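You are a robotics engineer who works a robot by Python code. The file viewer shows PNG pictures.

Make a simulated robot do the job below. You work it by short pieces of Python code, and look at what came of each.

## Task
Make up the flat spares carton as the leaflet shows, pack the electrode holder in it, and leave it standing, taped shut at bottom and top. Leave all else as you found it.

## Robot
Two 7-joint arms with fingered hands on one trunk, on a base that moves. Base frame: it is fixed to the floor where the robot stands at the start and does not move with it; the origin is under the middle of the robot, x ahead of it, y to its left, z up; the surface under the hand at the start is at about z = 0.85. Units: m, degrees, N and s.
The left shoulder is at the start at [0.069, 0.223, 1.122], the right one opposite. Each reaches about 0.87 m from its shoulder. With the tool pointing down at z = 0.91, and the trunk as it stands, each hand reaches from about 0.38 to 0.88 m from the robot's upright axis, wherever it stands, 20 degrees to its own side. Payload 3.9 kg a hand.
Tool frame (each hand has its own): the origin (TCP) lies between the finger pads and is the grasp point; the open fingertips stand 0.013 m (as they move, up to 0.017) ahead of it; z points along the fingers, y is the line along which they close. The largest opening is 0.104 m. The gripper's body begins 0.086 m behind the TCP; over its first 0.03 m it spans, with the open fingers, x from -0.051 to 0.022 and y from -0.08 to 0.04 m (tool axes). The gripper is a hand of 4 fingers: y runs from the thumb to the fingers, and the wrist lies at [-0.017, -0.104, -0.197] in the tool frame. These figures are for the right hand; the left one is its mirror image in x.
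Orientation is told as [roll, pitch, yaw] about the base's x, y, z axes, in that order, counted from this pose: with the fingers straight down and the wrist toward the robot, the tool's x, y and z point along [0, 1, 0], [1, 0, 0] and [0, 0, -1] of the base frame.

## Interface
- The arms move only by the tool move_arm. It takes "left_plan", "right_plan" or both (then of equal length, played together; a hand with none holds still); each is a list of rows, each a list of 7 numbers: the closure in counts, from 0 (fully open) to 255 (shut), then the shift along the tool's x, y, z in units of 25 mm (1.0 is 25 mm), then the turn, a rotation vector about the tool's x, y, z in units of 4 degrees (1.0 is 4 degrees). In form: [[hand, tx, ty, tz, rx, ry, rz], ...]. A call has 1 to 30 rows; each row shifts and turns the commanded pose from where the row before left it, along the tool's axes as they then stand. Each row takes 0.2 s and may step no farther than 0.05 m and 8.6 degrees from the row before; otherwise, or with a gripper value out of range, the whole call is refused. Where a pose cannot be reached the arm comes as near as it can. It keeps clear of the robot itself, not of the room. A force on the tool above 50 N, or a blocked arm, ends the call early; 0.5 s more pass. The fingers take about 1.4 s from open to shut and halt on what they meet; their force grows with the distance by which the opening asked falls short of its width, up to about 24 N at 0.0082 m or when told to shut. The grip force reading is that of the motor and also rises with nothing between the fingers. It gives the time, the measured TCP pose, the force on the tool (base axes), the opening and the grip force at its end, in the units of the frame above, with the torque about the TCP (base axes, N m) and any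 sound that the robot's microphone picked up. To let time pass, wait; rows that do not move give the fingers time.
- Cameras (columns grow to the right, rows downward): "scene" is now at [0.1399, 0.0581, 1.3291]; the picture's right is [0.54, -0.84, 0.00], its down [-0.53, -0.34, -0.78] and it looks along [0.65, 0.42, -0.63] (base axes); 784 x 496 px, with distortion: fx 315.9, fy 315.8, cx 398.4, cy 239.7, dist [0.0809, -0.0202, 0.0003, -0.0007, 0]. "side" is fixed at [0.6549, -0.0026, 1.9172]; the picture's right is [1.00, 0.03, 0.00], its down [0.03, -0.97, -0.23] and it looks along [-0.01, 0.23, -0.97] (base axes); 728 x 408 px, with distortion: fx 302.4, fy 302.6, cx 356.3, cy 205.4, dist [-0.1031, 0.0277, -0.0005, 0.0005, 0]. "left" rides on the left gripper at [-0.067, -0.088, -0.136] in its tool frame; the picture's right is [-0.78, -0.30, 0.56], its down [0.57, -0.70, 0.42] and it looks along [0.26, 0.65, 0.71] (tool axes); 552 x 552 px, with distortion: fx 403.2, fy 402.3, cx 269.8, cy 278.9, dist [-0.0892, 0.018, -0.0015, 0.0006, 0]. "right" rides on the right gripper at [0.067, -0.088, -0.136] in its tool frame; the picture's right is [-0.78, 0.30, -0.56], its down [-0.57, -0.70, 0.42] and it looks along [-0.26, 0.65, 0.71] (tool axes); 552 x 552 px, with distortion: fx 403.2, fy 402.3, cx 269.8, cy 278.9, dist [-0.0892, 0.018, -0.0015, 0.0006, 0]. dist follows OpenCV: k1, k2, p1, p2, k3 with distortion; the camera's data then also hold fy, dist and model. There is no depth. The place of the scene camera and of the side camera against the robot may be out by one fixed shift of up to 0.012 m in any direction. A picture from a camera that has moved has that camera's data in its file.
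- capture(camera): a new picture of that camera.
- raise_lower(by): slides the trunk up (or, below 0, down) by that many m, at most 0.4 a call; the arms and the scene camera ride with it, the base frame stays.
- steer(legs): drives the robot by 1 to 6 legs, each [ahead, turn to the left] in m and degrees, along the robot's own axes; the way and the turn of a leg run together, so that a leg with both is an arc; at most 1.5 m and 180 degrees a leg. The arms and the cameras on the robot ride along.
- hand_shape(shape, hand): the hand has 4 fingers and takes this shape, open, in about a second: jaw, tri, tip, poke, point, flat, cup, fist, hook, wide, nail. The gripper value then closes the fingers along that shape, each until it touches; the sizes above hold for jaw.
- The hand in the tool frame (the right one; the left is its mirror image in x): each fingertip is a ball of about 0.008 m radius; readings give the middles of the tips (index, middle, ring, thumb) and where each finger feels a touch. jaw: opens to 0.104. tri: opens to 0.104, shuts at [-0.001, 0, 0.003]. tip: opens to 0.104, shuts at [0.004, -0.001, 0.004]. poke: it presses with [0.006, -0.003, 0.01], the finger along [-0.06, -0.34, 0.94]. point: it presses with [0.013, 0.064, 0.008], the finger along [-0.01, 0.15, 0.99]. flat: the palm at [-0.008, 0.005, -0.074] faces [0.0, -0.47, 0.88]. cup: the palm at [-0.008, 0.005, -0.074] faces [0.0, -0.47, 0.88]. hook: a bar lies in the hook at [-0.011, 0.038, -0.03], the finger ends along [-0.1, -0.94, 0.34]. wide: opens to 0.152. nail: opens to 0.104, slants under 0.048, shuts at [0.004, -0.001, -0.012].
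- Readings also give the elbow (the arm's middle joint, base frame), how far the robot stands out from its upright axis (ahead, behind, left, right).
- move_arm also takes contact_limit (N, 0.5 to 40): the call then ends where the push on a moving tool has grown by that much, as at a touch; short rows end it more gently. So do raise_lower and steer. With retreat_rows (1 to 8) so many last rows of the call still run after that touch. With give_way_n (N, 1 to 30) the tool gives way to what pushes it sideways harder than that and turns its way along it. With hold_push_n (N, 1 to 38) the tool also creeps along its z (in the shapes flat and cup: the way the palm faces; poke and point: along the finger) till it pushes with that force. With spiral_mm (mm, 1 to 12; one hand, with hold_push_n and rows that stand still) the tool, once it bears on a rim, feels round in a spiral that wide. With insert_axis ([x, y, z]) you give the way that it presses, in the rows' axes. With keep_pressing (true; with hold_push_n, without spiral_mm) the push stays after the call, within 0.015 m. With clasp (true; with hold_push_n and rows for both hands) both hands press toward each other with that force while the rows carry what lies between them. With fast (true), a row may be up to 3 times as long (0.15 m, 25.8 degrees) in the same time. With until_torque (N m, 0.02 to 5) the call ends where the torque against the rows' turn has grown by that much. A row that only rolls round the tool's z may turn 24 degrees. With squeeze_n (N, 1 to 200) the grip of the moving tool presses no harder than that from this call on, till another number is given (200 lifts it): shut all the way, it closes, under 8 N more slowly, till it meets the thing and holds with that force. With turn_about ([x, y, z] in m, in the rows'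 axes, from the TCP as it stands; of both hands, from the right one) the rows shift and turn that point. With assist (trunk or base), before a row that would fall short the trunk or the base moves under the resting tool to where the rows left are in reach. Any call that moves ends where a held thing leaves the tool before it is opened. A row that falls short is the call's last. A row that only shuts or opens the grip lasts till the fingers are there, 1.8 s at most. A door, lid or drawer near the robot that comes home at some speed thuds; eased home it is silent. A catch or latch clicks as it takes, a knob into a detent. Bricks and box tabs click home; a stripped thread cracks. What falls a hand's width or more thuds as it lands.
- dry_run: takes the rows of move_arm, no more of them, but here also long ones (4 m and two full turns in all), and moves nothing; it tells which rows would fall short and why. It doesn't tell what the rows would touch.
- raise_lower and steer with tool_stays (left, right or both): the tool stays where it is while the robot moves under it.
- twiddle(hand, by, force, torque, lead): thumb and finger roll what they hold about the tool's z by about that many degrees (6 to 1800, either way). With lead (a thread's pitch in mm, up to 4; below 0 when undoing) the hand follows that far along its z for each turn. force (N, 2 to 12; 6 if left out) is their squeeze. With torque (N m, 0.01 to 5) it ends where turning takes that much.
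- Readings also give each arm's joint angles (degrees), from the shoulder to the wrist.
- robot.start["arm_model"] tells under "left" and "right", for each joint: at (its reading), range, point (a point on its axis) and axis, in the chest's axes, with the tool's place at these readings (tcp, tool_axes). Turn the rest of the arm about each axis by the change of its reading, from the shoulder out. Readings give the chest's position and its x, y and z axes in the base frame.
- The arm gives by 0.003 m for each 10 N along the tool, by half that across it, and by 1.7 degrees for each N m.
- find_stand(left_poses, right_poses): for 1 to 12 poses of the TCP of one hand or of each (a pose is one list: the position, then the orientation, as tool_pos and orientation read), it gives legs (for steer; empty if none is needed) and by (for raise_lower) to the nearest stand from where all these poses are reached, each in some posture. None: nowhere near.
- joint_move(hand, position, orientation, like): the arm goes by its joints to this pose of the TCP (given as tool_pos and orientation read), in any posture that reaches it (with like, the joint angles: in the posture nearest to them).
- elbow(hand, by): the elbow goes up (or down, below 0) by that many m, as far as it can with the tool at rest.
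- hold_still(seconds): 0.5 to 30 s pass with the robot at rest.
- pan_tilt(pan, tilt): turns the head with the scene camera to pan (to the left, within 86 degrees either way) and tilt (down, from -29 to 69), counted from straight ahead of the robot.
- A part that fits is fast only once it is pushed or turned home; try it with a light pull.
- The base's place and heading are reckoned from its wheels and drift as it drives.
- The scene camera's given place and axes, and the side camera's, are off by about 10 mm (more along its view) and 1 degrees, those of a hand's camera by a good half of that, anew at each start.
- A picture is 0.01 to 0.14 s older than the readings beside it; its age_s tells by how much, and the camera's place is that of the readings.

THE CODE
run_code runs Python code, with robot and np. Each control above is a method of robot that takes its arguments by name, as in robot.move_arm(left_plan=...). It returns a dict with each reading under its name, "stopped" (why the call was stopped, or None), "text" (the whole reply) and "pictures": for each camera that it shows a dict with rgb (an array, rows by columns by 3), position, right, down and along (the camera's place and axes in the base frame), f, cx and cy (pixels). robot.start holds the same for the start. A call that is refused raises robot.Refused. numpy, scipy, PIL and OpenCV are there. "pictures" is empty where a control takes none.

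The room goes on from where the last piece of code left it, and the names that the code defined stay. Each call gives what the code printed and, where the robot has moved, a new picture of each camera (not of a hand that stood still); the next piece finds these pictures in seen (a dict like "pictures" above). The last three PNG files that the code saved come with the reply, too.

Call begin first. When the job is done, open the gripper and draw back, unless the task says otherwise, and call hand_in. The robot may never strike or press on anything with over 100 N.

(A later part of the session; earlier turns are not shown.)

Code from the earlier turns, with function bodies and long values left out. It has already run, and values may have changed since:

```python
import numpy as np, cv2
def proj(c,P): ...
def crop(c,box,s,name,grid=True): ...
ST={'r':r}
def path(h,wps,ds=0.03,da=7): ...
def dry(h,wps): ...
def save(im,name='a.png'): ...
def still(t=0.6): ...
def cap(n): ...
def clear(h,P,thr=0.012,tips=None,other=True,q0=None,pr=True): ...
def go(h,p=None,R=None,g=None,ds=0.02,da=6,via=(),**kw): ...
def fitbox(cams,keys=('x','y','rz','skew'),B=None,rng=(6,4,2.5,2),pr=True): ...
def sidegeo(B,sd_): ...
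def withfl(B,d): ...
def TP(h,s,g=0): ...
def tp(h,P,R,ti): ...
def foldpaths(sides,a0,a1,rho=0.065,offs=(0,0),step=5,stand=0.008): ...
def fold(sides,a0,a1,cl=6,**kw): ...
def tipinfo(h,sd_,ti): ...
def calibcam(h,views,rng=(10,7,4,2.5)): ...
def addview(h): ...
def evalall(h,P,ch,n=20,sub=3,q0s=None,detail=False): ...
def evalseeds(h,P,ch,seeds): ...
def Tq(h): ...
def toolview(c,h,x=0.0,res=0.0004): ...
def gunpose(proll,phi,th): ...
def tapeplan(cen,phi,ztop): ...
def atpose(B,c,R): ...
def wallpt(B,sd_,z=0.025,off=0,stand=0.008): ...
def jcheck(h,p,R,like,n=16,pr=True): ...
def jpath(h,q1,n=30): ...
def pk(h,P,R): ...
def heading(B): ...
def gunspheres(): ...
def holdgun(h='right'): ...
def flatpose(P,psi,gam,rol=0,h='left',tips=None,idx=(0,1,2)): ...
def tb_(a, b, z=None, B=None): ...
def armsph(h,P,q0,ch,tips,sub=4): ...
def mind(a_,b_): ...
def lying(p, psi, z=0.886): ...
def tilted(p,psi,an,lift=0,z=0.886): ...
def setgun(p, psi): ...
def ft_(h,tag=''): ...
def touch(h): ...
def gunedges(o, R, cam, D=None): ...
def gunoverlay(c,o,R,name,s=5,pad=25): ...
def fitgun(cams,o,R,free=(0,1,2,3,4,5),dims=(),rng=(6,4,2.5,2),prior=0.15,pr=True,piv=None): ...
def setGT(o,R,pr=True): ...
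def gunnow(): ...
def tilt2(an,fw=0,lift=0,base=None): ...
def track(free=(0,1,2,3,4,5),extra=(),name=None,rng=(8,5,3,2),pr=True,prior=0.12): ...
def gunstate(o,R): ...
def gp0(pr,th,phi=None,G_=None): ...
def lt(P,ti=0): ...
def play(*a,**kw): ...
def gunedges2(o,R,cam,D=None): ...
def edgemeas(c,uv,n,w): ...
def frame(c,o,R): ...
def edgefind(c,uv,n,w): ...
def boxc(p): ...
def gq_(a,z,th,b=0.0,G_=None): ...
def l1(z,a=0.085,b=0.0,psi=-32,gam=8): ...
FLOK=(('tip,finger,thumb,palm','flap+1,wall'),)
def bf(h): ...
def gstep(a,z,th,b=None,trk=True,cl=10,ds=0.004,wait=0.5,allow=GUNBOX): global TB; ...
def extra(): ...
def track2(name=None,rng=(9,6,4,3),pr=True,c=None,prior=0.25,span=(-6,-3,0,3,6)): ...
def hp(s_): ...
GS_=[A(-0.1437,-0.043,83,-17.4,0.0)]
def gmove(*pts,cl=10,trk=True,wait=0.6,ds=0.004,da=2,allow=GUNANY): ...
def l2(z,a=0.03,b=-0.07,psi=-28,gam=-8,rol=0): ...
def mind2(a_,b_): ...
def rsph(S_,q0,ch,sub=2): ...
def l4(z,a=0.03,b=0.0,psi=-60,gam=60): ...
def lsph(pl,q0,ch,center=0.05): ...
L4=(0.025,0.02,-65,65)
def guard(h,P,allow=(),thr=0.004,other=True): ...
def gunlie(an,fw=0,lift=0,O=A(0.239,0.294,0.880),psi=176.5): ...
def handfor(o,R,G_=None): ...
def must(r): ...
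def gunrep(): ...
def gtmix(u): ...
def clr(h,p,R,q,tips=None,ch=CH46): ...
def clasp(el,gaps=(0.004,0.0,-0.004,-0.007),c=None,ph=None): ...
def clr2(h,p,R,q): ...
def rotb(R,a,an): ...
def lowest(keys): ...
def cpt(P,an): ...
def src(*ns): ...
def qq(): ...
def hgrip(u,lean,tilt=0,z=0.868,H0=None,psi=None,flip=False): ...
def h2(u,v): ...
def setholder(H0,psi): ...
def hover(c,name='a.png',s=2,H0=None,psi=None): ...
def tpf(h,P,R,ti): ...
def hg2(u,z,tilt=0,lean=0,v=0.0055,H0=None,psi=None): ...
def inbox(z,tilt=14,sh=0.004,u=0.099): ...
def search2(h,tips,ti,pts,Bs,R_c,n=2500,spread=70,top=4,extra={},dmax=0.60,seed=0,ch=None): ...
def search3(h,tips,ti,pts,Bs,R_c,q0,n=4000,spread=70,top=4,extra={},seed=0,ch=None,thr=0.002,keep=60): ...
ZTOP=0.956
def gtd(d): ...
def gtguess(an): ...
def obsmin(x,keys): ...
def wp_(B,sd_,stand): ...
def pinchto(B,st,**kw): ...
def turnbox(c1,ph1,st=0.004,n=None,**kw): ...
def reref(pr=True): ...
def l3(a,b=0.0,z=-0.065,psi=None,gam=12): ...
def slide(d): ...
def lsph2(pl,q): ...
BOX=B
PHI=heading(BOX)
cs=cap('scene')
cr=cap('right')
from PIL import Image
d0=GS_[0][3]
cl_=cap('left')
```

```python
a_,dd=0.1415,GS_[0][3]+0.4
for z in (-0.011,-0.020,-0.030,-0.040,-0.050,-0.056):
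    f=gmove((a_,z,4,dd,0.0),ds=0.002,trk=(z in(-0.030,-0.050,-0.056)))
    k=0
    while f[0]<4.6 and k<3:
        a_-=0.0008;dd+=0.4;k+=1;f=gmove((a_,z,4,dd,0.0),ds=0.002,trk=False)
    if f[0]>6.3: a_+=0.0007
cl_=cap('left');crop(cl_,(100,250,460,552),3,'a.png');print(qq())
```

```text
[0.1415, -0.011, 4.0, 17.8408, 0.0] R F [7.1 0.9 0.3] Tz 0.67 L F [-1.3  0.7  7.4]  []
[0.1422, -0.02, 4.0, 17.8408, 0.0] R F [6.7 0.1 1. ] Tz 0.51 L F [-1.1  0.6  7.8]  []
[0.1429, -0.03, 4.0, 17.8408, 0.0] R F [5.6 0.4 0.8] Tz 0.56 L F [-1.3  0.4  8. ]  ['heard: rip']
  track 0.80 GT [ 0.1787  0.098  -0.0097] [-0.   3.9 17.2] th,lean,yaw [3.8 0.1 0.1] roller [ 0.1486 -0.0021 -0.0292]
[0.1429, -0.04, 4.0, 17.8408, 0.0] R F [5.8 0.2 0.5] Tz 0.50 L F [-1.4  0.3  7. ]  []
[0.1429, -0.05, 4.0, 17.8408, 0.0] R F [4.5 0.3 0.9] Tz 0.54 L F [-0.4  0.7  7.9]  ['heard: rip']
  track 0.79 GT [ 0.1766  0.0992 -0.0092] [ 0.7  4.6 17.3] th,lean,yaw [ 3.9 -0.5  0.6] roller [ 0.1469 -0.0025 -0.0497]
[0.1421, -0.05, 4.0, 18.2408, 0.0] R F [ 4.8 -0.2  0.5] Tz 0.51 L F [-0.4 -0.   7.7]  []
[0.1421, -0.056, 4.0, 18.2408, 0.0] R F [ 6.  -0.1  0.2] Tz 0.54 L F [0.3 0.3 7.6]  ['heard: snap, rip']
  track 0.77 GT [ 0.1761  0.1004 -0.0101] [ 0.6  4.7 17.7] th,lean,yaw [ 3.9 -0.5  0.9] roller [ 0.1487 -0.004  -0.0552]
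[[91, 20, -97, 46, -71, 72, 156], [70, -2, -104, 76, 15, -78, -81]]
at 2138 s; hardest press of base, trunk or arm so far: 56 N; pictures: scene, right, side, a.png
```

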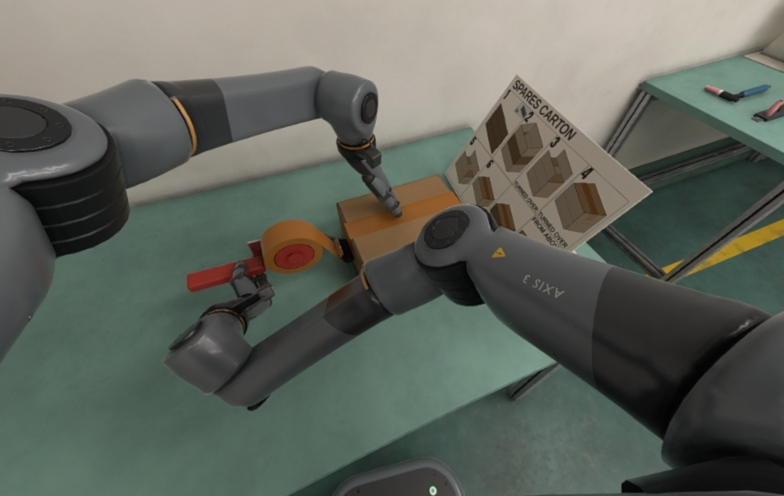

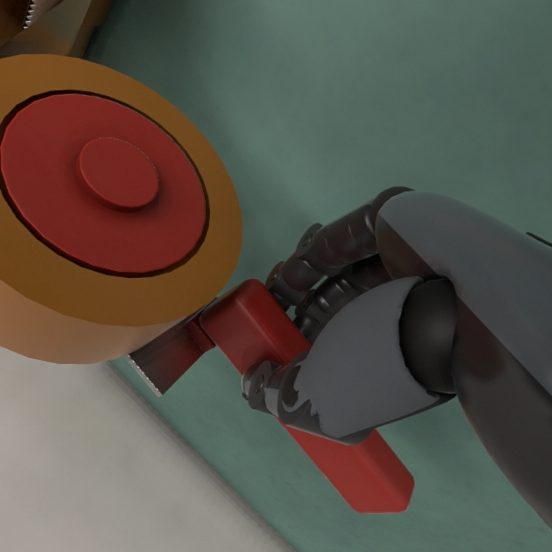

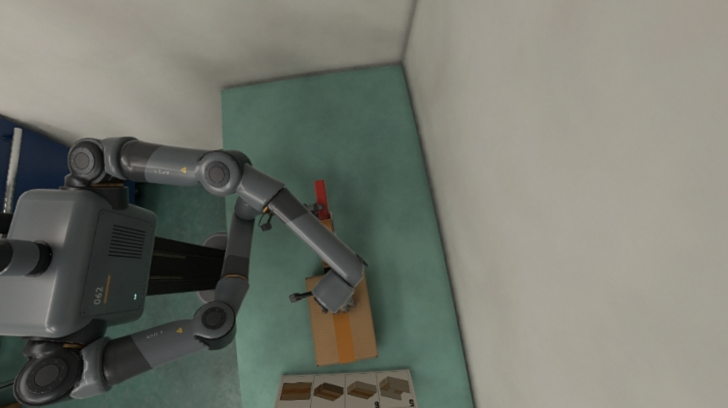

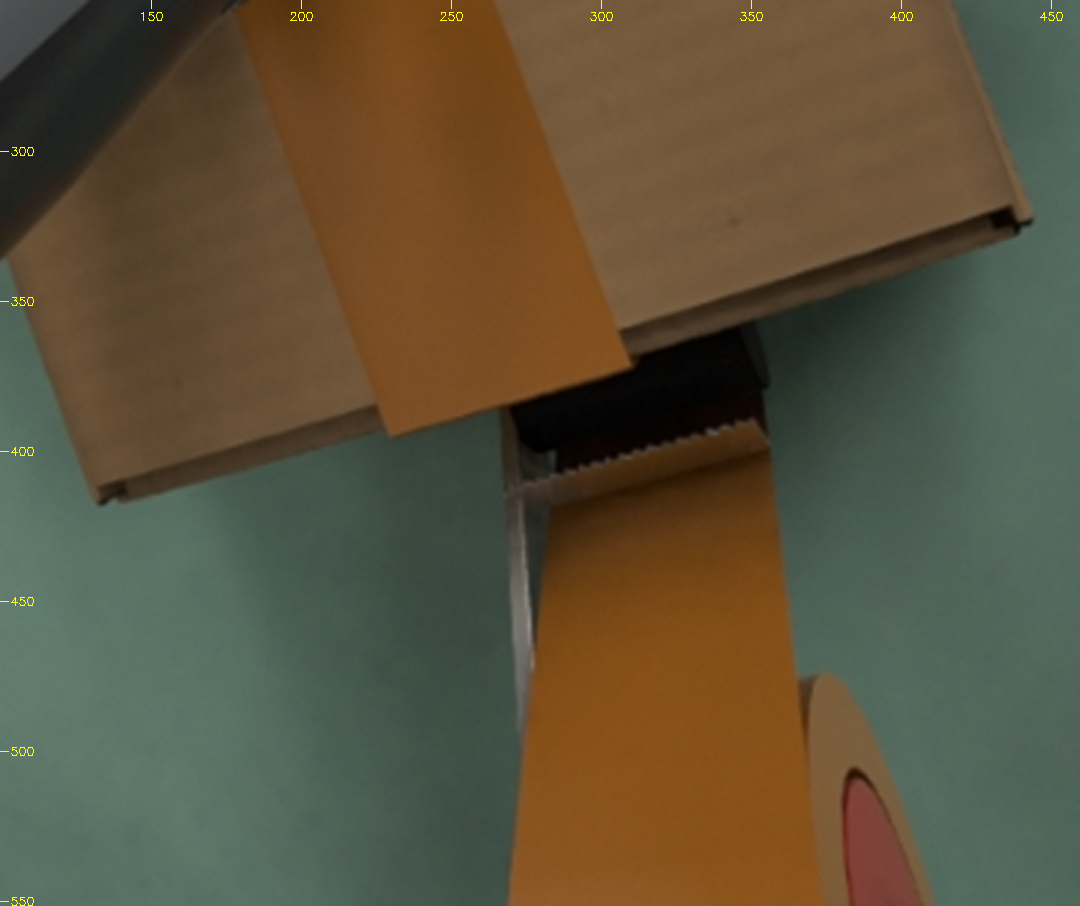

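```python
cs=cap('scene');crop(cs,(300,160,480,290),7,'a.png')
cr=cap('right')
im=cr['rgb'][0:130,0:170].astype(float);im=np.clip((im/255)**0.6*255*1.1,0,255).astype(np.uint8);save(cv2.resize(im,None,fx=6,fy=6,interpolation=cv2.INTER_CUBIC),'b.png')
cd=cap('side');crop(cd,(280,250,400,380),8,'c.png')
print(ST['r']['text'])
```

```text
time_s: 2138.0
left_tool_pos: [0.5814, -0.0207, 1.0052]
left_orientation: [0.2, 35.2, -65.1]
left_wrist_force: [0.7, -0.2, 8.9]
left_mean force: [0.21, 0.39, 7.56]
left_torque: [-0.73, -0.43, 0.03]
left_finger_gap: 0.0
left_gripper_force: 0.0
left_shape: flat
left_fingertips: [[-0.0162, 0.0953, -0.0239], [0.0107, 0.1068, -0.0203], [0.0386, 0.0973, -0.0243], [-0.0404, 0.0557, -0.0466]]
left_touch: [-, [0.0115, 0.1132, -0.0168], -, -]
left_joint angles: [90.7, 19.6, -97.4, 45.9, -70.8, 72.0, 155.5]
left_elbow: [0.3784, 0.2014, 1.3129]
right_tool_pos: [0.5408, 0.2061, 0.9562]
right_orientation: [87.9, 76.2, -77.0]
right_wrist_force: [-1.4, 6.5, -3.0]
right_mean force: [-1.32, 5.89, -4.03]
right_torque: [0.53, 0.11, 0.03]
right_finger_gap: 0.0215
right_gripper_force: 24.5
right_shape: jaw
right_fingertips: [[0.0081, 0.03, 0.0044], [-0.0109, 0.025, 0.0027], [-0.0313, 0.0201, -0.0008], [-0.0001, -0.0072, 0.002]]
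right_touch: [[0.0114, 0.0253, 0.0029], [-0.0088, 0.0187, 0.0039], [-0.0292, 0.0125, -0.0005], [-0.0029, -0.0013, 0.0019]]
right_joint angles: [70.2, -1.8, -104.3, 76.0, 15.0, -77.5, -80.9]
right_elbow: [0.3367, -0.1285, 1.1801]
trunk travel left (down, up): [-0.752, 0.188]
robot x, y, heading: [-0.0031, 0.0009, -0.1]
stands out: [0.698, 0.235, 0.291, 0.296]
chest position: [-0.0003, 0.0023, 1.2976]
chest axes: [[1.0, 0.0002, 0.0006], [-0.0002, 1.0, -0.0014], [-0.0006, 0.0014, 1.0]]
head pan, tilt: [-12.1, 52.0]
heard: snap, rip
hardest press of base, trunk or arm so far: 56 N
stops so far: 4, the hardest at 53 N
at 2138 s; hardest press of base, trunk or arm so far: 56 N; pictures: a.png, b.png, c.png
```

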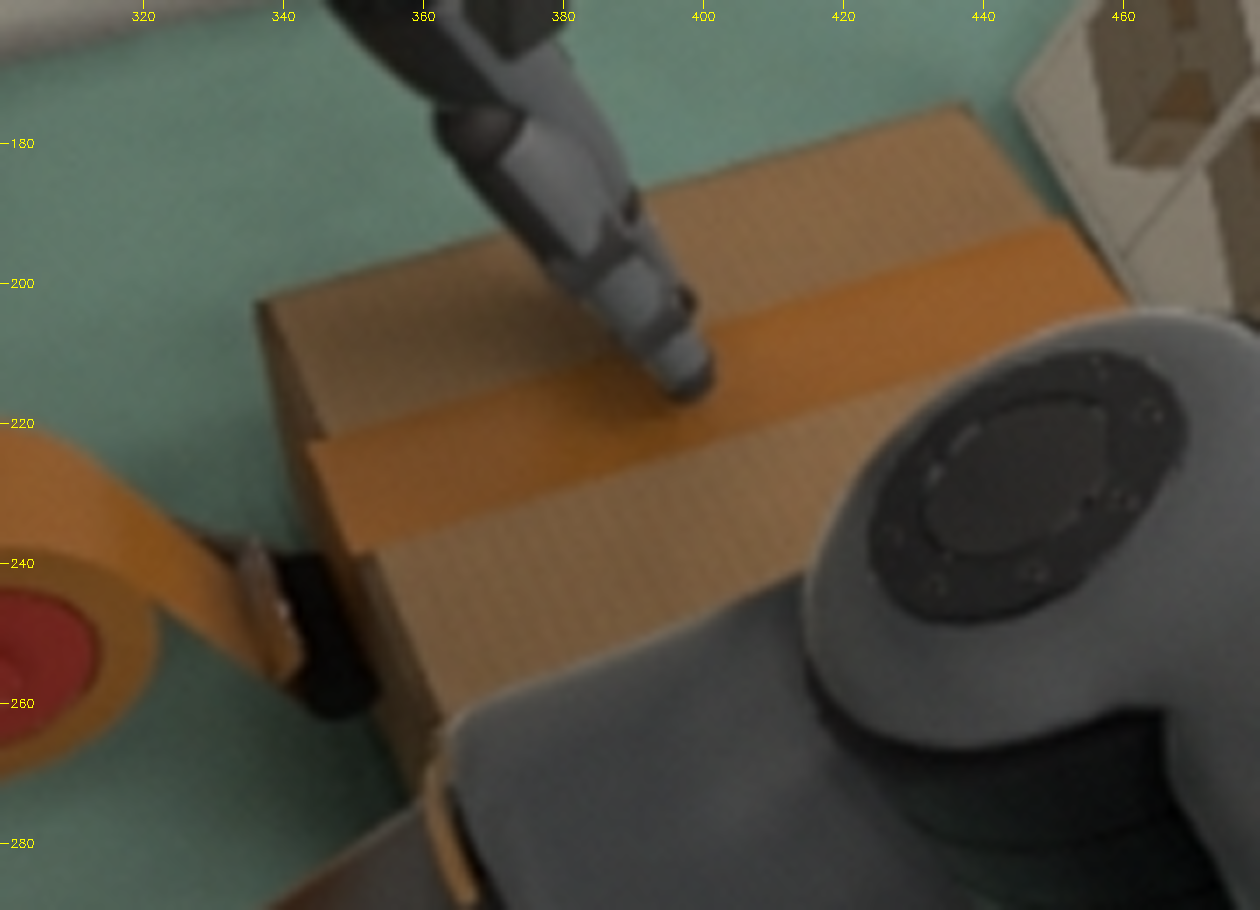

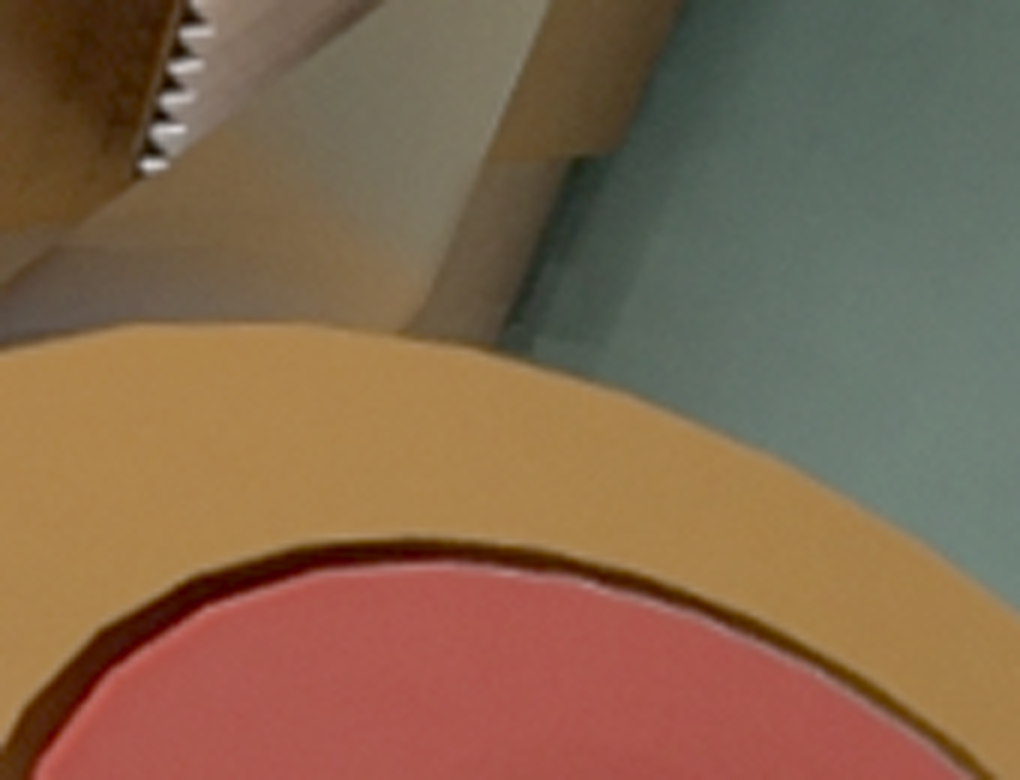

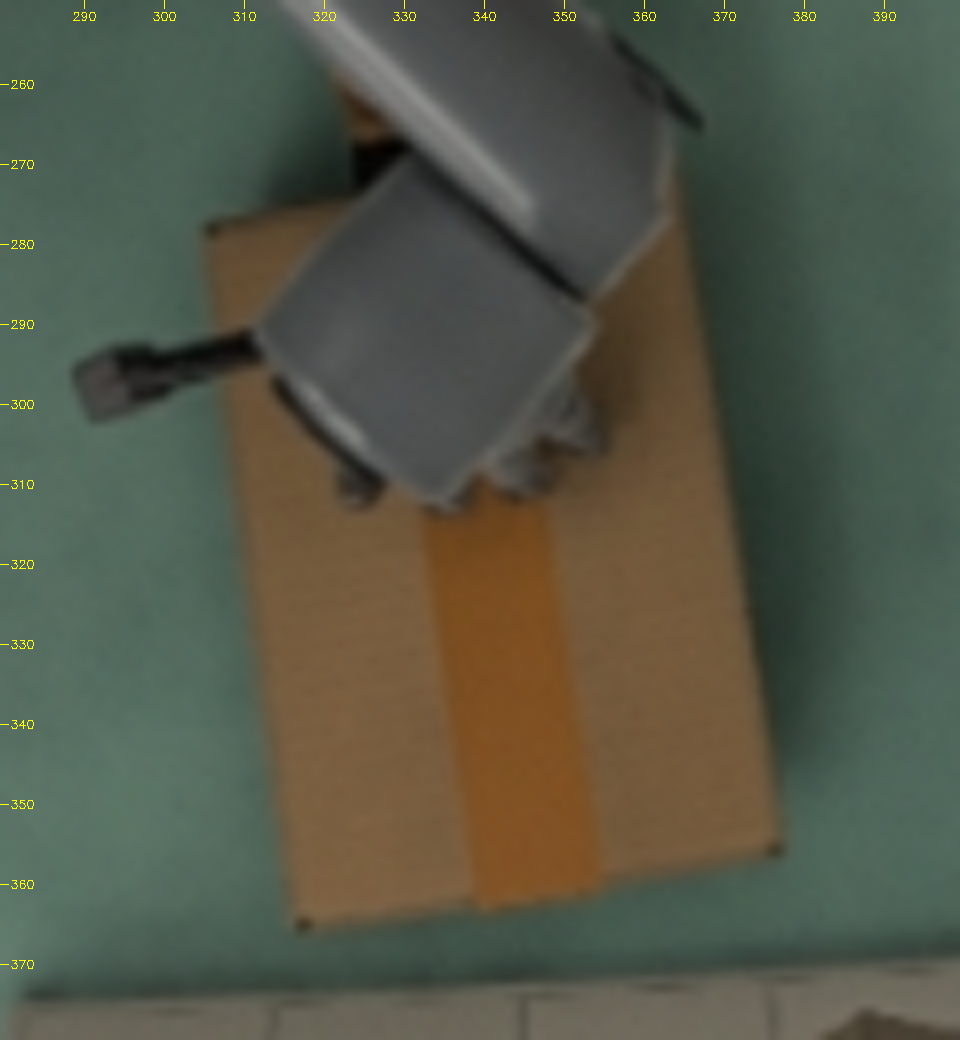

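```python
f=gmove((0.148,-0.056,4,16.5,0.0),ds=0.002,trk=False)
f=gmove((0.153,-0.056,4,15.8,0.0),ds=0.002);reref()
f=gmove((0.166,-0.056,8,GS_[0][3],0.0),ds=0.003)
cl_=cap('left');im=cl_['rgb'][300:520,200:420].astype(float);im=np.clip((im/255)**0.7*255*1.1,0,255).astype(np.uint8);save(cv2.resize(im,None,fx=5,fy=5,interpolation=cv2.INTER_CUBIC),'a.png')
cs=cap('scene');crop(cs,(300,190,400,290),10,'b.png')
```

```text
[0.148, -0.056, 4.0, 16.5, 0.0] R F [-0.2  0.1  0.1] Tz 0.32 L F [-0.2  0.3  8.9]  []
[0.153, -0.056, 4.0, 15.8, 0.0] R F [0.1 0.2 0.1] Tz 0.33 L F [0.3 0.6 8.8]  []
  track 0.76 GT [ 0.179   0.1    -0.0074] [ 0.2  4.1 17.1] th,lean,yaw [5.1 0.2 0.2] roller [ 0.156  -0.0017 -0.0606]
reref [ 0.1551 -0.0606  5.2583 17.0644 -0.0025]
[0.166, -0.056, 8.0, 17.0644, 0.0] R F [ 0.3 -0.2  0.3] Tz 0.35 L F [0.6 0.1 9. ]  []
  track 0.79 GT [ 0.1777  0.0994 -0.006 ] [-0.1  3.5 17.2] th,lean,yaw [ 8.2  0.2 -0.5] roller [ 0.1683  0.0011 -0.0569]
at 2144 s; hardest press of base, trunk or arm so far: 56 N; pictures: scene, right, side, a.png, b.png
```

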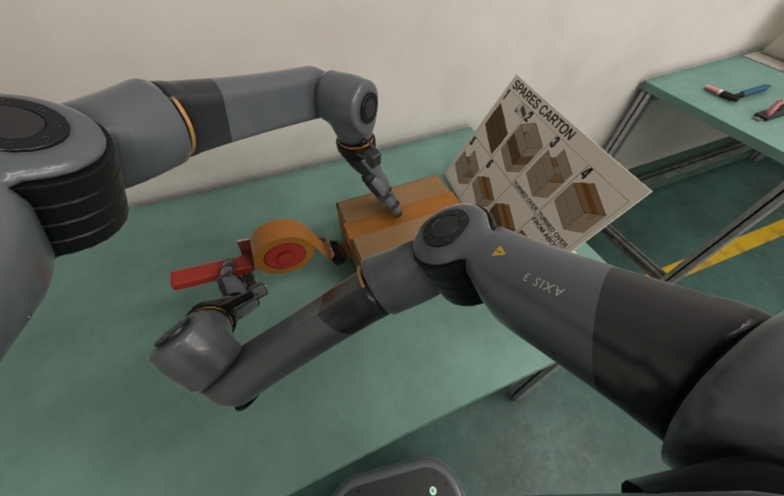

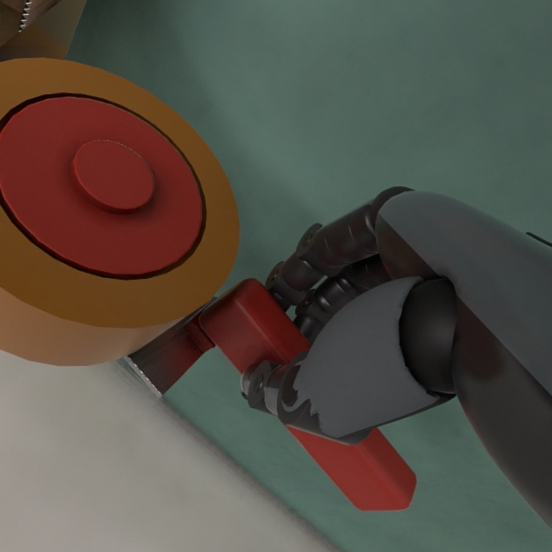

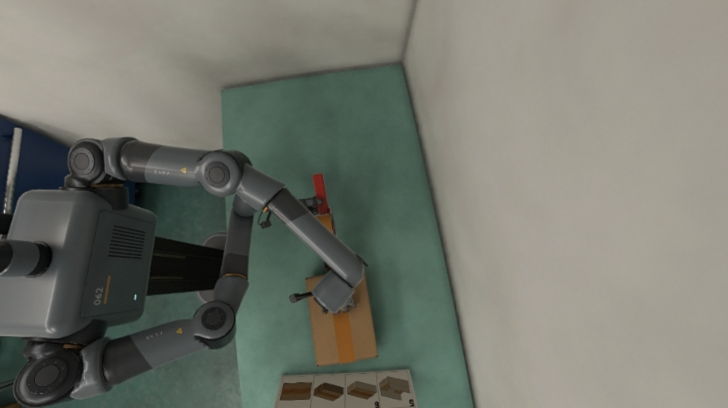

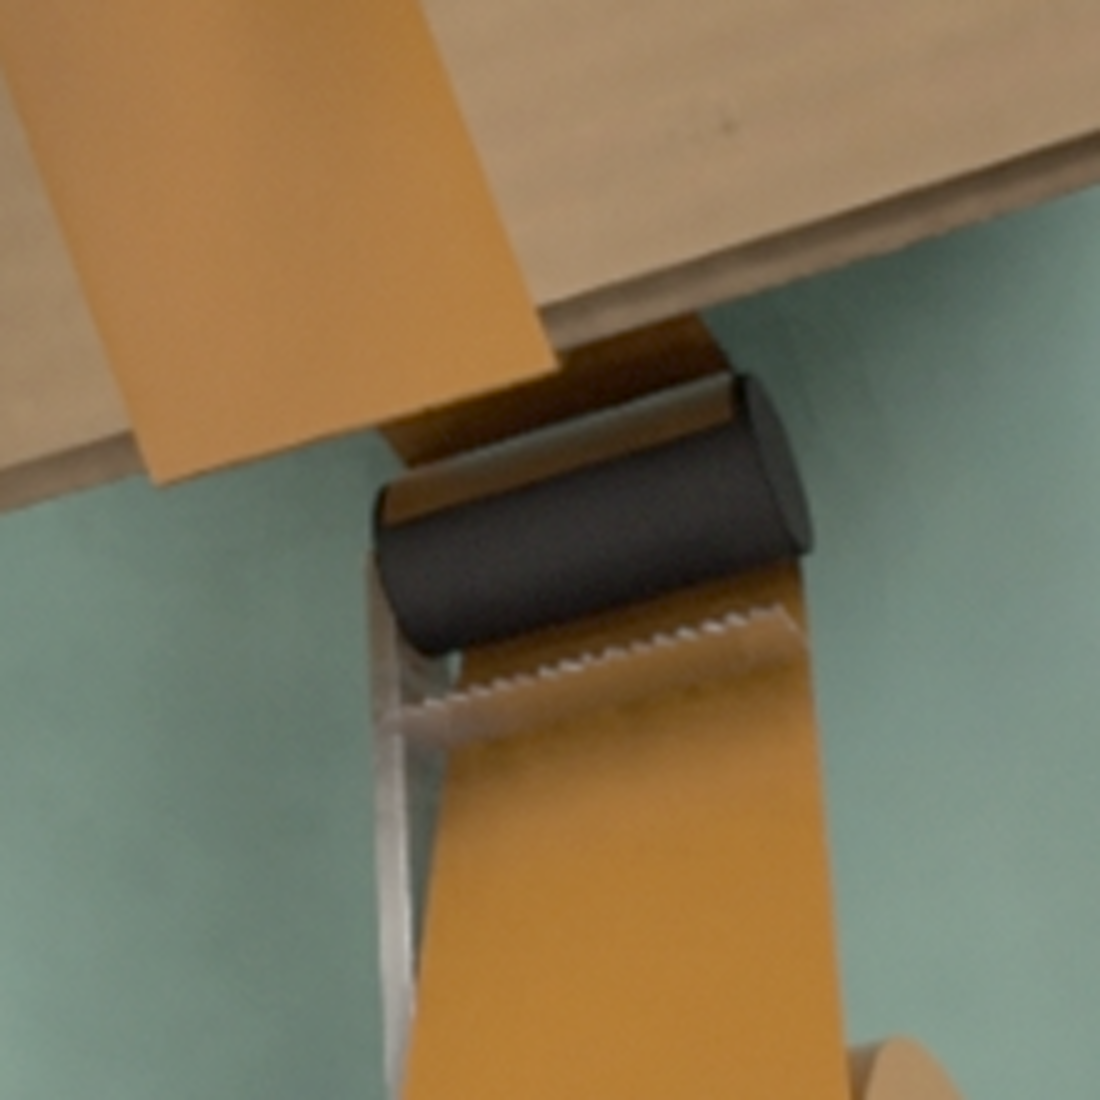

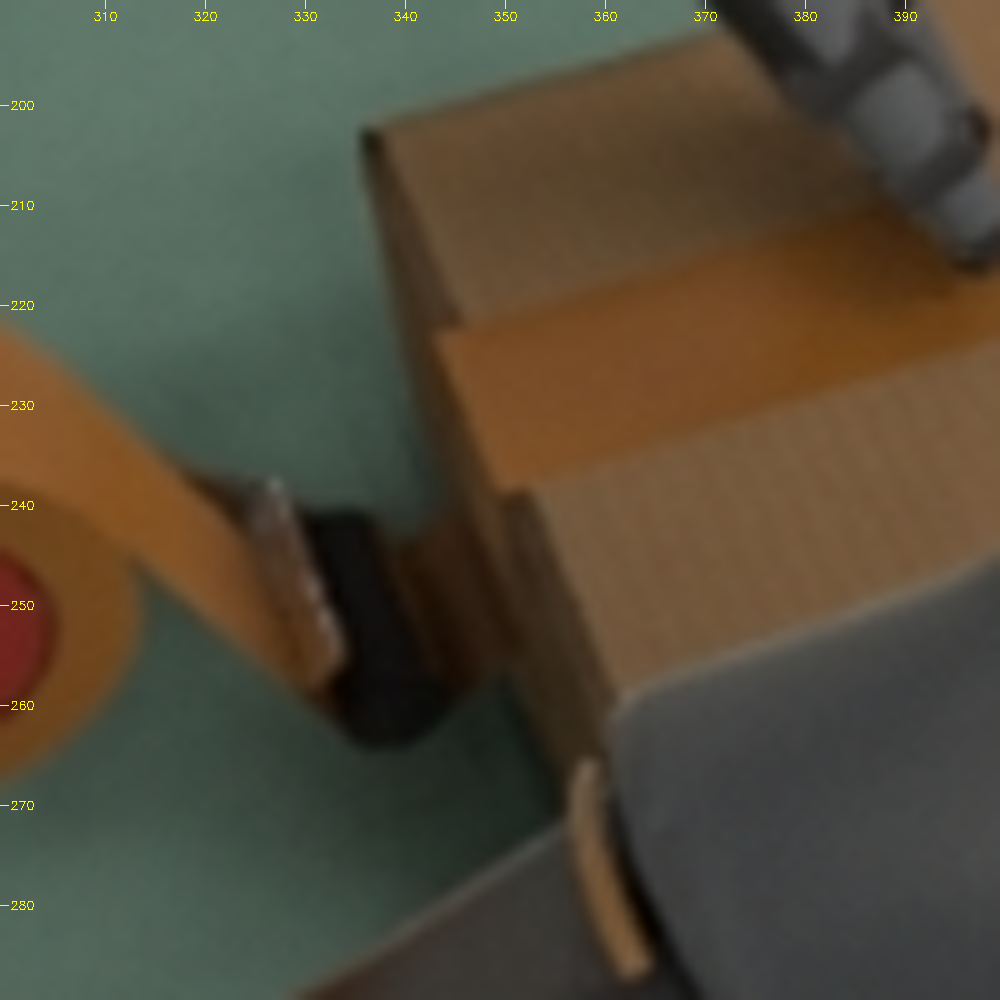

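```python
B=fitbox([cap('left'),cap('side'),cap('scene')],keys=('x','y','rz'),rng=(4,2.5,2));print(np.round(boxc(B['c']),4),heading(B))
BOX=B;PHI=heading(BOX);track2();reref();d0=GS_[0][3]
gmove((0.158,-0.058,20,d0,0.0),ds=0.005,trk=False)
gmove((0.155,-0.058,33,d0,0.0),ds=0.006);reref();d0=GS_[0][3]
gmove((0.151,-0.058,42,d0,0.0),ds=0.005);reref();print(qq())
cl_=cap('left');crop(cl_,(130,250,420,520),3,'a.png')
```

```text
box c [ 0.5823 -0.2383  0.902 ] skew 0.0 a [-0.017  1.     0.   ] c [0. 0. 1.] n [60, 88, 57] med 0.65 {}
[-0.0006  0.0012 -0.054 ] 101.300049481056
  track 0.79 GT [ 0.1776  0.0995 -0.0059] [-0.1  3.5 17.2] th,lean,yaw [ 8.2  0.2 -0.5] roller [ 0.169   0.     -0.0569]
reref [ 0.1682 -0.0557  8.1424 17.2154  0.0002]
[0.158, -0.058, 20.0, 17.2154, 0.0] R F [0.3 0.1 0.1] Tz 0.34 L F [0.5 0.4 8. ]  []
[0.155, -0.058, 33.0, 17.2154, 0.0] R F [ 0.1 -0.1 -0. ] Tz 0.31 L F [ 0.4 -0.1  8.3]  []
  track 0.79 GT [ 0.1781  0.1    -0.0082] [ 0.2  4.3 17.2] th,lean,yaw [32.8  0.1  0.7] roller [ 0.1542 -0.0019 -0.0584]
reref [ 0.1546 -0.0587 32.9919 17.1931 -0.0023]
[0.151, -0.058, 42.0, 17.1931, 0.0] R F [-0.1  0.3 -0. ] Tz 0.27 L F [ 0.6 -0.1  8.7]  []
  track 0.77 GT [ 0.1789  0.0982 -0.0097] [ 0.4  4.6 16.7] th,lean,yaw [41.3  0.1  0.5] roller [ 0.1486 -0.0006 -0.0579]
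reref [ 0.1494 -0.0567 41.5193 16.7029 -0.0014]
[[91, 20, -97, 46, -71, 72, 156], [63, 30, -89, 109, 1, -60, -63]]
at 2153 s; hardest press of base, trunk or arm so far: 56 N; pictures: scene, right, side, a.png
```

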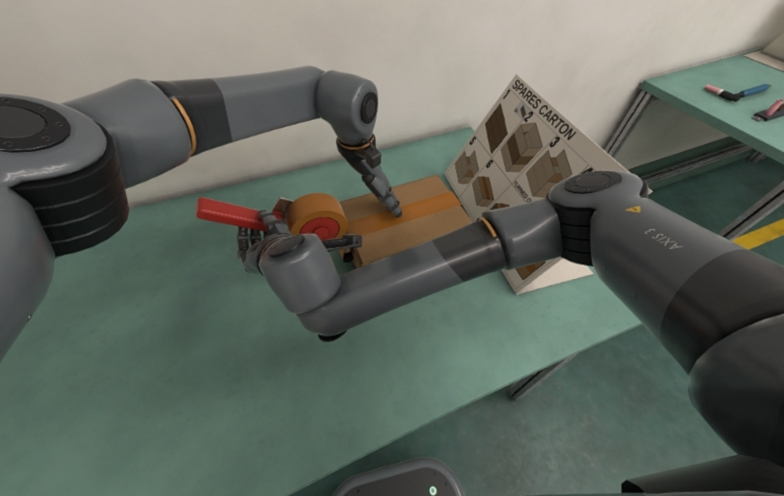

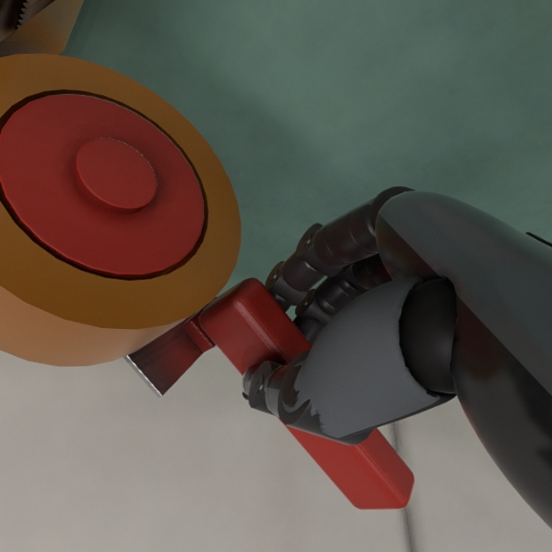

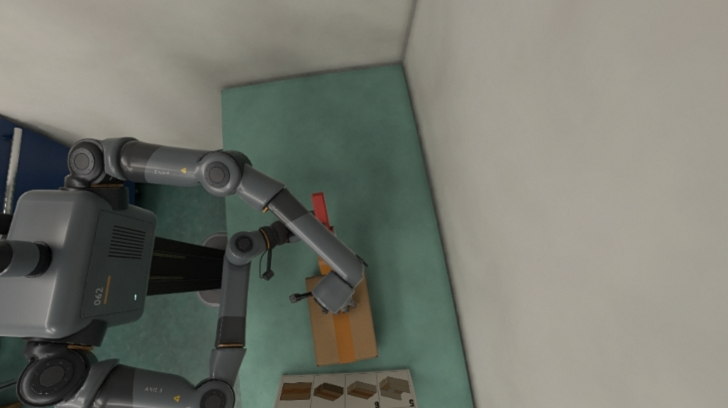

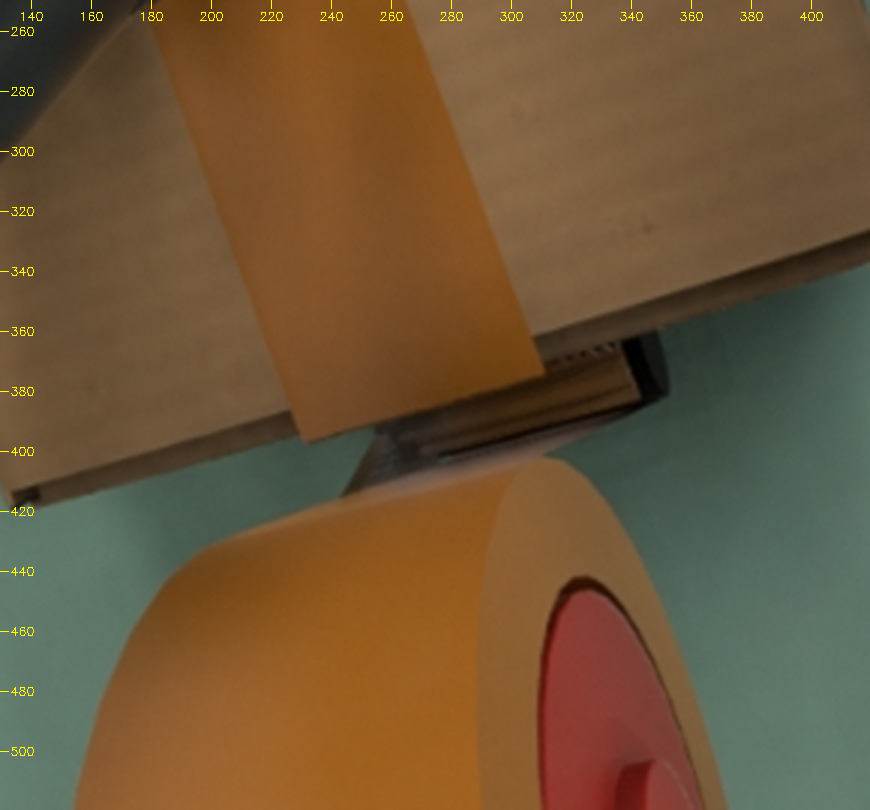

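```python
d0=GS_[0][3]
for a_,th,dd in ((0.148,45,0.5),(0.148,48,1.5),(0.148,51,2.5),(0.149,54,3.5)):
    f=gmove((a_,-0.058,th,d0+dd,0.0),ds=0.004,da=1.5,wait=0.8)
    if np.linalg.norm(f)>5 or 'snap' in ST['r']['text']: break
cl_=cap('left');crop(cl_,(130,250,420,520),3,'a.png')
```

```text
[0.148, -0.058, 45.0, 17.2029, 0.0] R F [ 0.4 -0.1  0.2] Tz 0.31 L F [0.3 0.  8.3]  []
  track 0.74 GT [ 0.1763  0.0997 -0.0095] [ 0.2  4.8 17.7] th,lean,yaw [45.5  0.1 -0.1] roller [ 0.1488  0.0021 -0.0589]
[0.148, -0.058, 48.0, 18.2029, 0.0] R F [1.  0.2 0.5] Tz 0.42 L F [0.2 0.1 8.4]  []
  track 0.77 GT [ 0.176   0.106  -0.0089] [ 0.4  4.6 18.8] th,lean,yaw [48.4 -0.1 -0.1] roller [ 0.1489  0.0018 -0.0598]
[0.148, -0.058, 51.0, 19.2029, 0.0] R F [ 1.7 -0.   0.5] Tz 0.53 L F [-1.   0.4  8.1]  ['heard: snap']
  track 0.73 GT [ 0.1733  0.1082 -0.0078] [ 0.4  4.3 20. ] th,lean,yaw [51.8 -0.1 -0.1] roller [ 0.1505  0.0014 -0.0588]
[0.149, -0.058, 54.0, 20.2029, 0.0] R F [ 2.6 -0.3  1.4] Tz 0.61 L F [-0.3  0.3  7.9]  []
  track 0.71 GT [ 0.1741  0.1089 -0.0066] [ 0.4  4.3 20. ] th,lean,yaw [54.2 -0.2 -0.1] roller [ 0.1518  0.0022 -0.0598]
at 2161 s; hardest press of base, trunk or arm so far: 56 N; pictures: scene, right, side, a.png
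```

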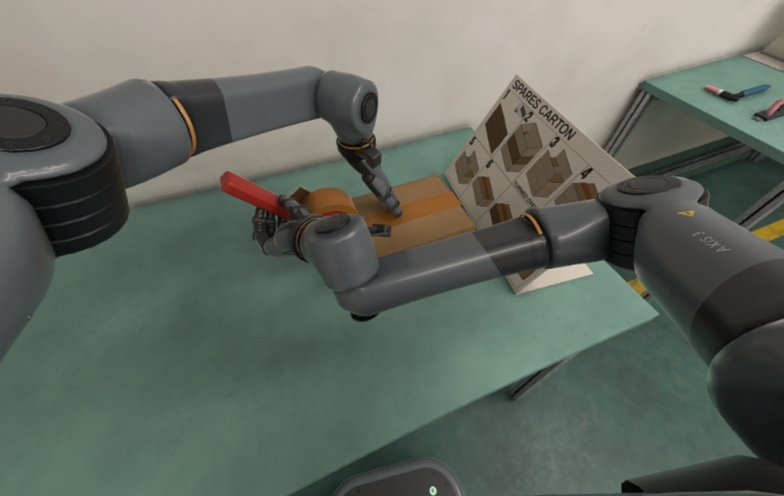

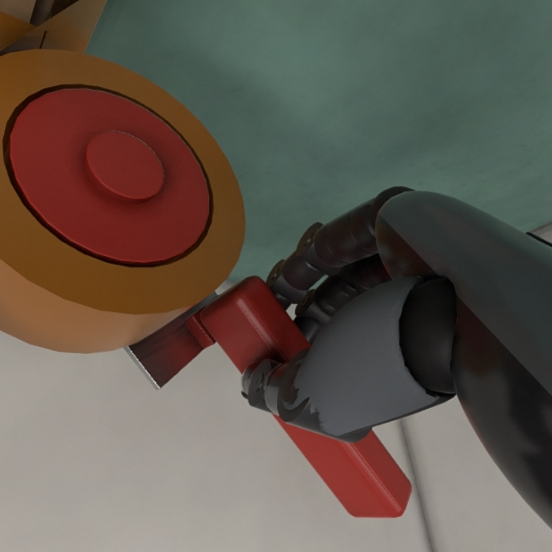

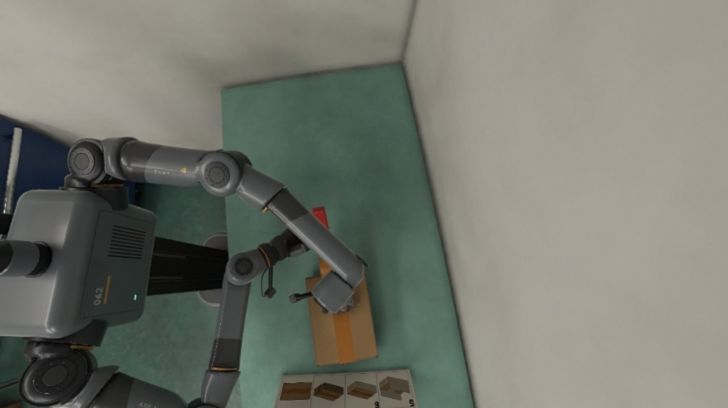

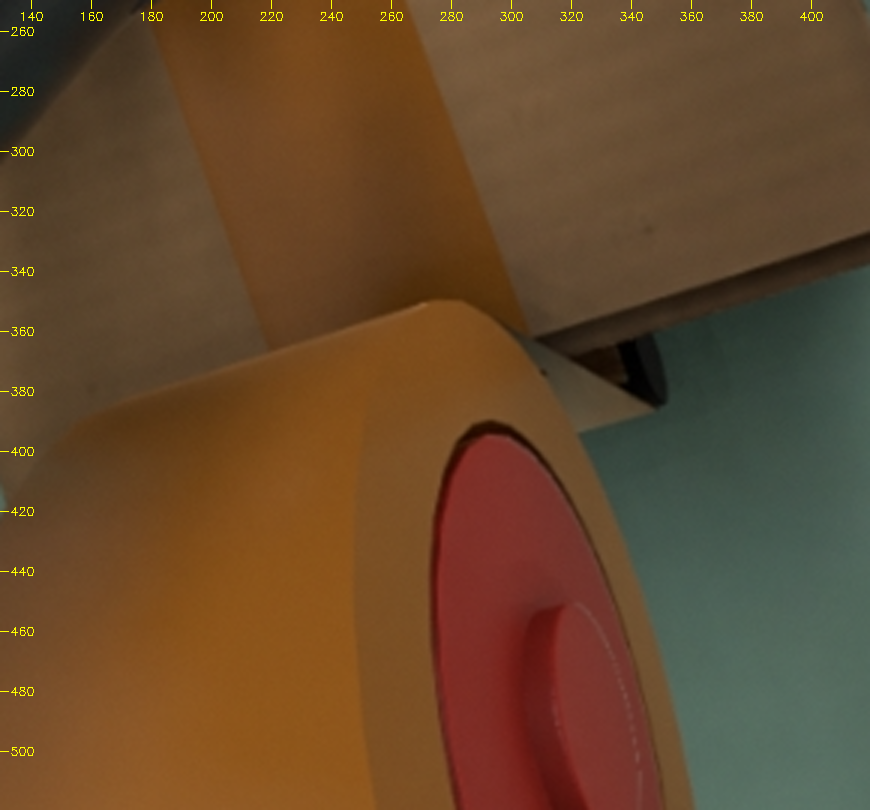

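```python
gmove((0.156,-0.057,47,18,0.0),(0.175,-0.048,32,17.2),(0.215,-0.035,22,17),ds=0.006,da=2.5,cl=6);reref()
cl_=cap('left');crop(cl_,(130,280,420,552),3,'a.png');cs=cap('scene');crop(cs,(290,180,410,290),8,'b.png')
```

```text
[0.215, -0.035, 22.0, 17.0, 0.0] R F [-0.   0.3  0.2] Tz 0.33 L F [ 0.4 -0.1  8.3]  []
  track 0.77 GT [ 0.175   0.1028 -0.0099] [ 0.8  5.2 18. ] th,lean,yaw [22.9 -0.4  0.8] roller [ 0.2178 -0.0012 -0.0386]
reref [ 0.2187 -0.0384 23.0567 18.0365 -0.0004]
at 2168 s; hardest press of base, trunk or arm so far: 56 N; pictures: scene, right, side, a.png, b.png
```

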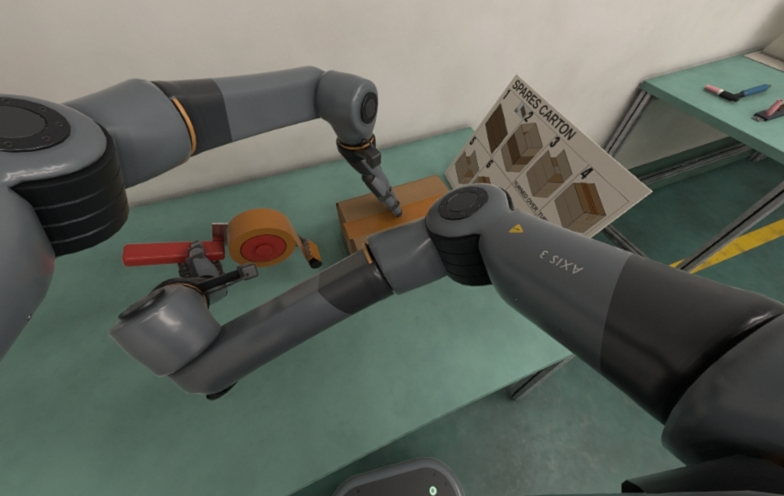

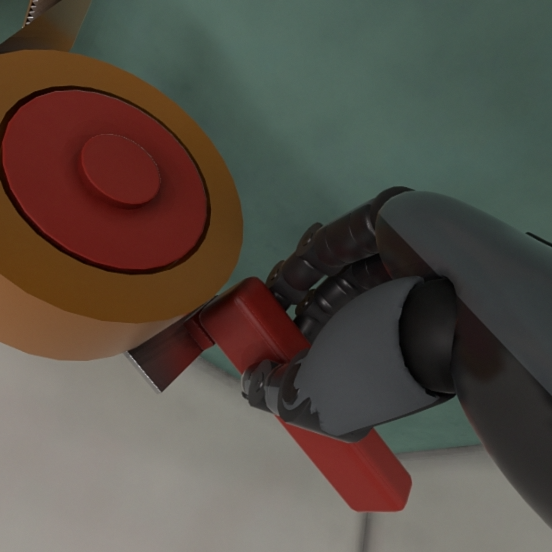

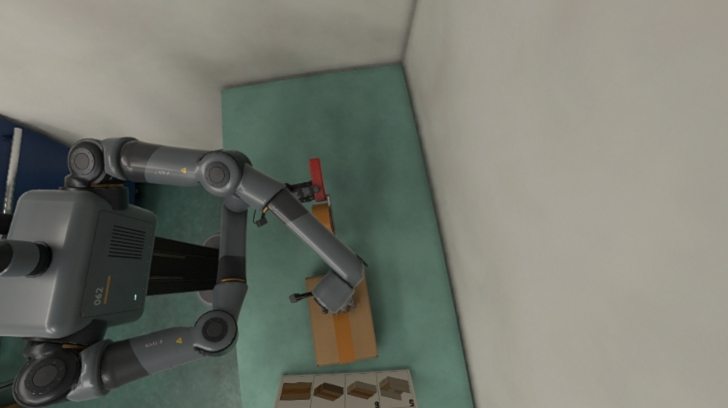

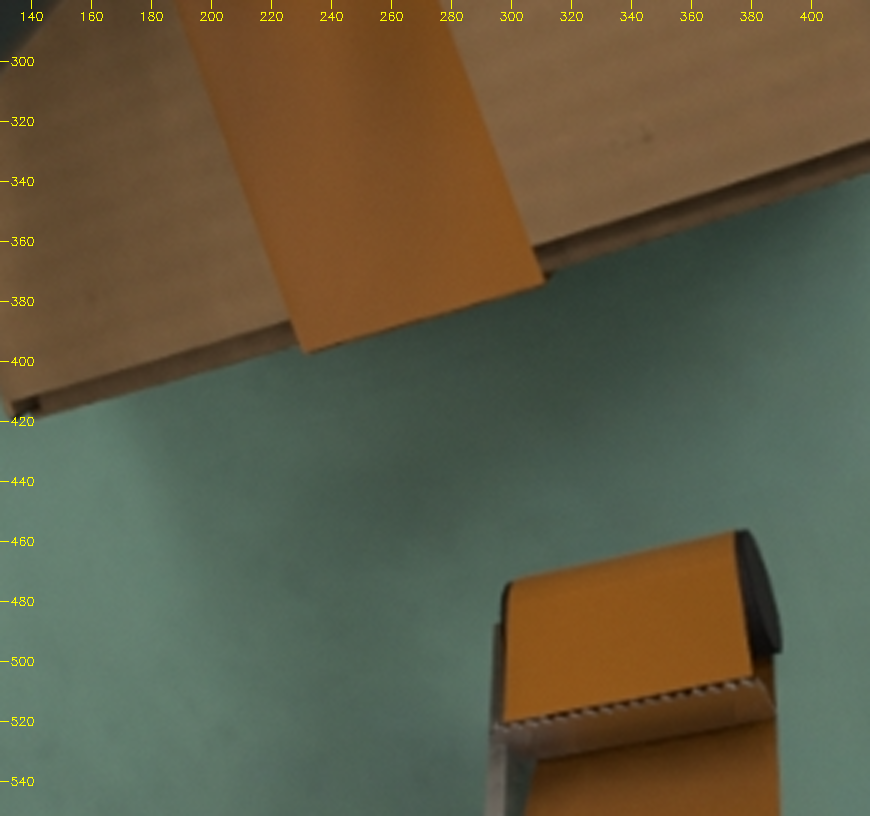

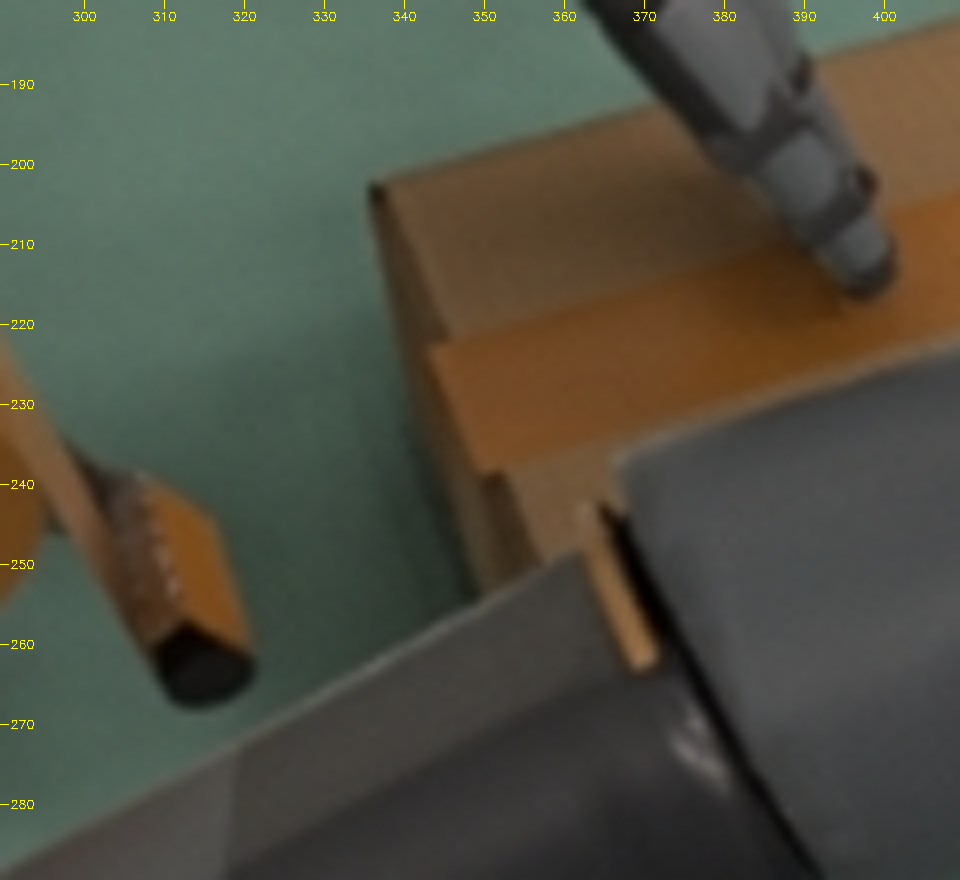

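```python
must(go('left',*l4(0.02,*L4),allow=FLOK,cl=None,ds=0.006));still(0.8)
c1=cap('left')
W=[l4(0.12,0.04,0.01,-62,58),l4(0.235,0.14,0.05,-58,42),l4(0.25,0.36,0.08,-50,28)]
print(dry('left',W).split('\n')[0]);w=clear('left',path('left',W,0.02,6),thr=0.04)
assert all(v[0]>0.01 for v in w.values())
must(go('left',*W[-1],via=W[:-1],cl=None));still(0.5);print(qq())
cl_=cap('left');save(np.hstack([c1['rgb'],cl_['rgb']]),'a.png')
u=proj(cl_,tb_(0.134,0,ZTOP-0.04))[0].astype(int);print(u);crop(cl_,(max(0,u[0]-90),max(0,u[1]-90),u[0]+90,u[1]+90),5,'b.png')
```

```text
every row is in reach
clear left n 23 margin 8 err 0.000 q [ 87. 100. -91.  94. -46.  56. 130.] {('tip', 'flap+1 b-'): (0.038, 0)}
[[78, 99, -80, 93, -48, 58, 131], [72, 2, -94, 85, 13, -73, -74]]
[433 174]
at 2177 s; hardest press of base, trunk or arm so far: 56 N; pictures: scene, left, side, a.png, b.png
```

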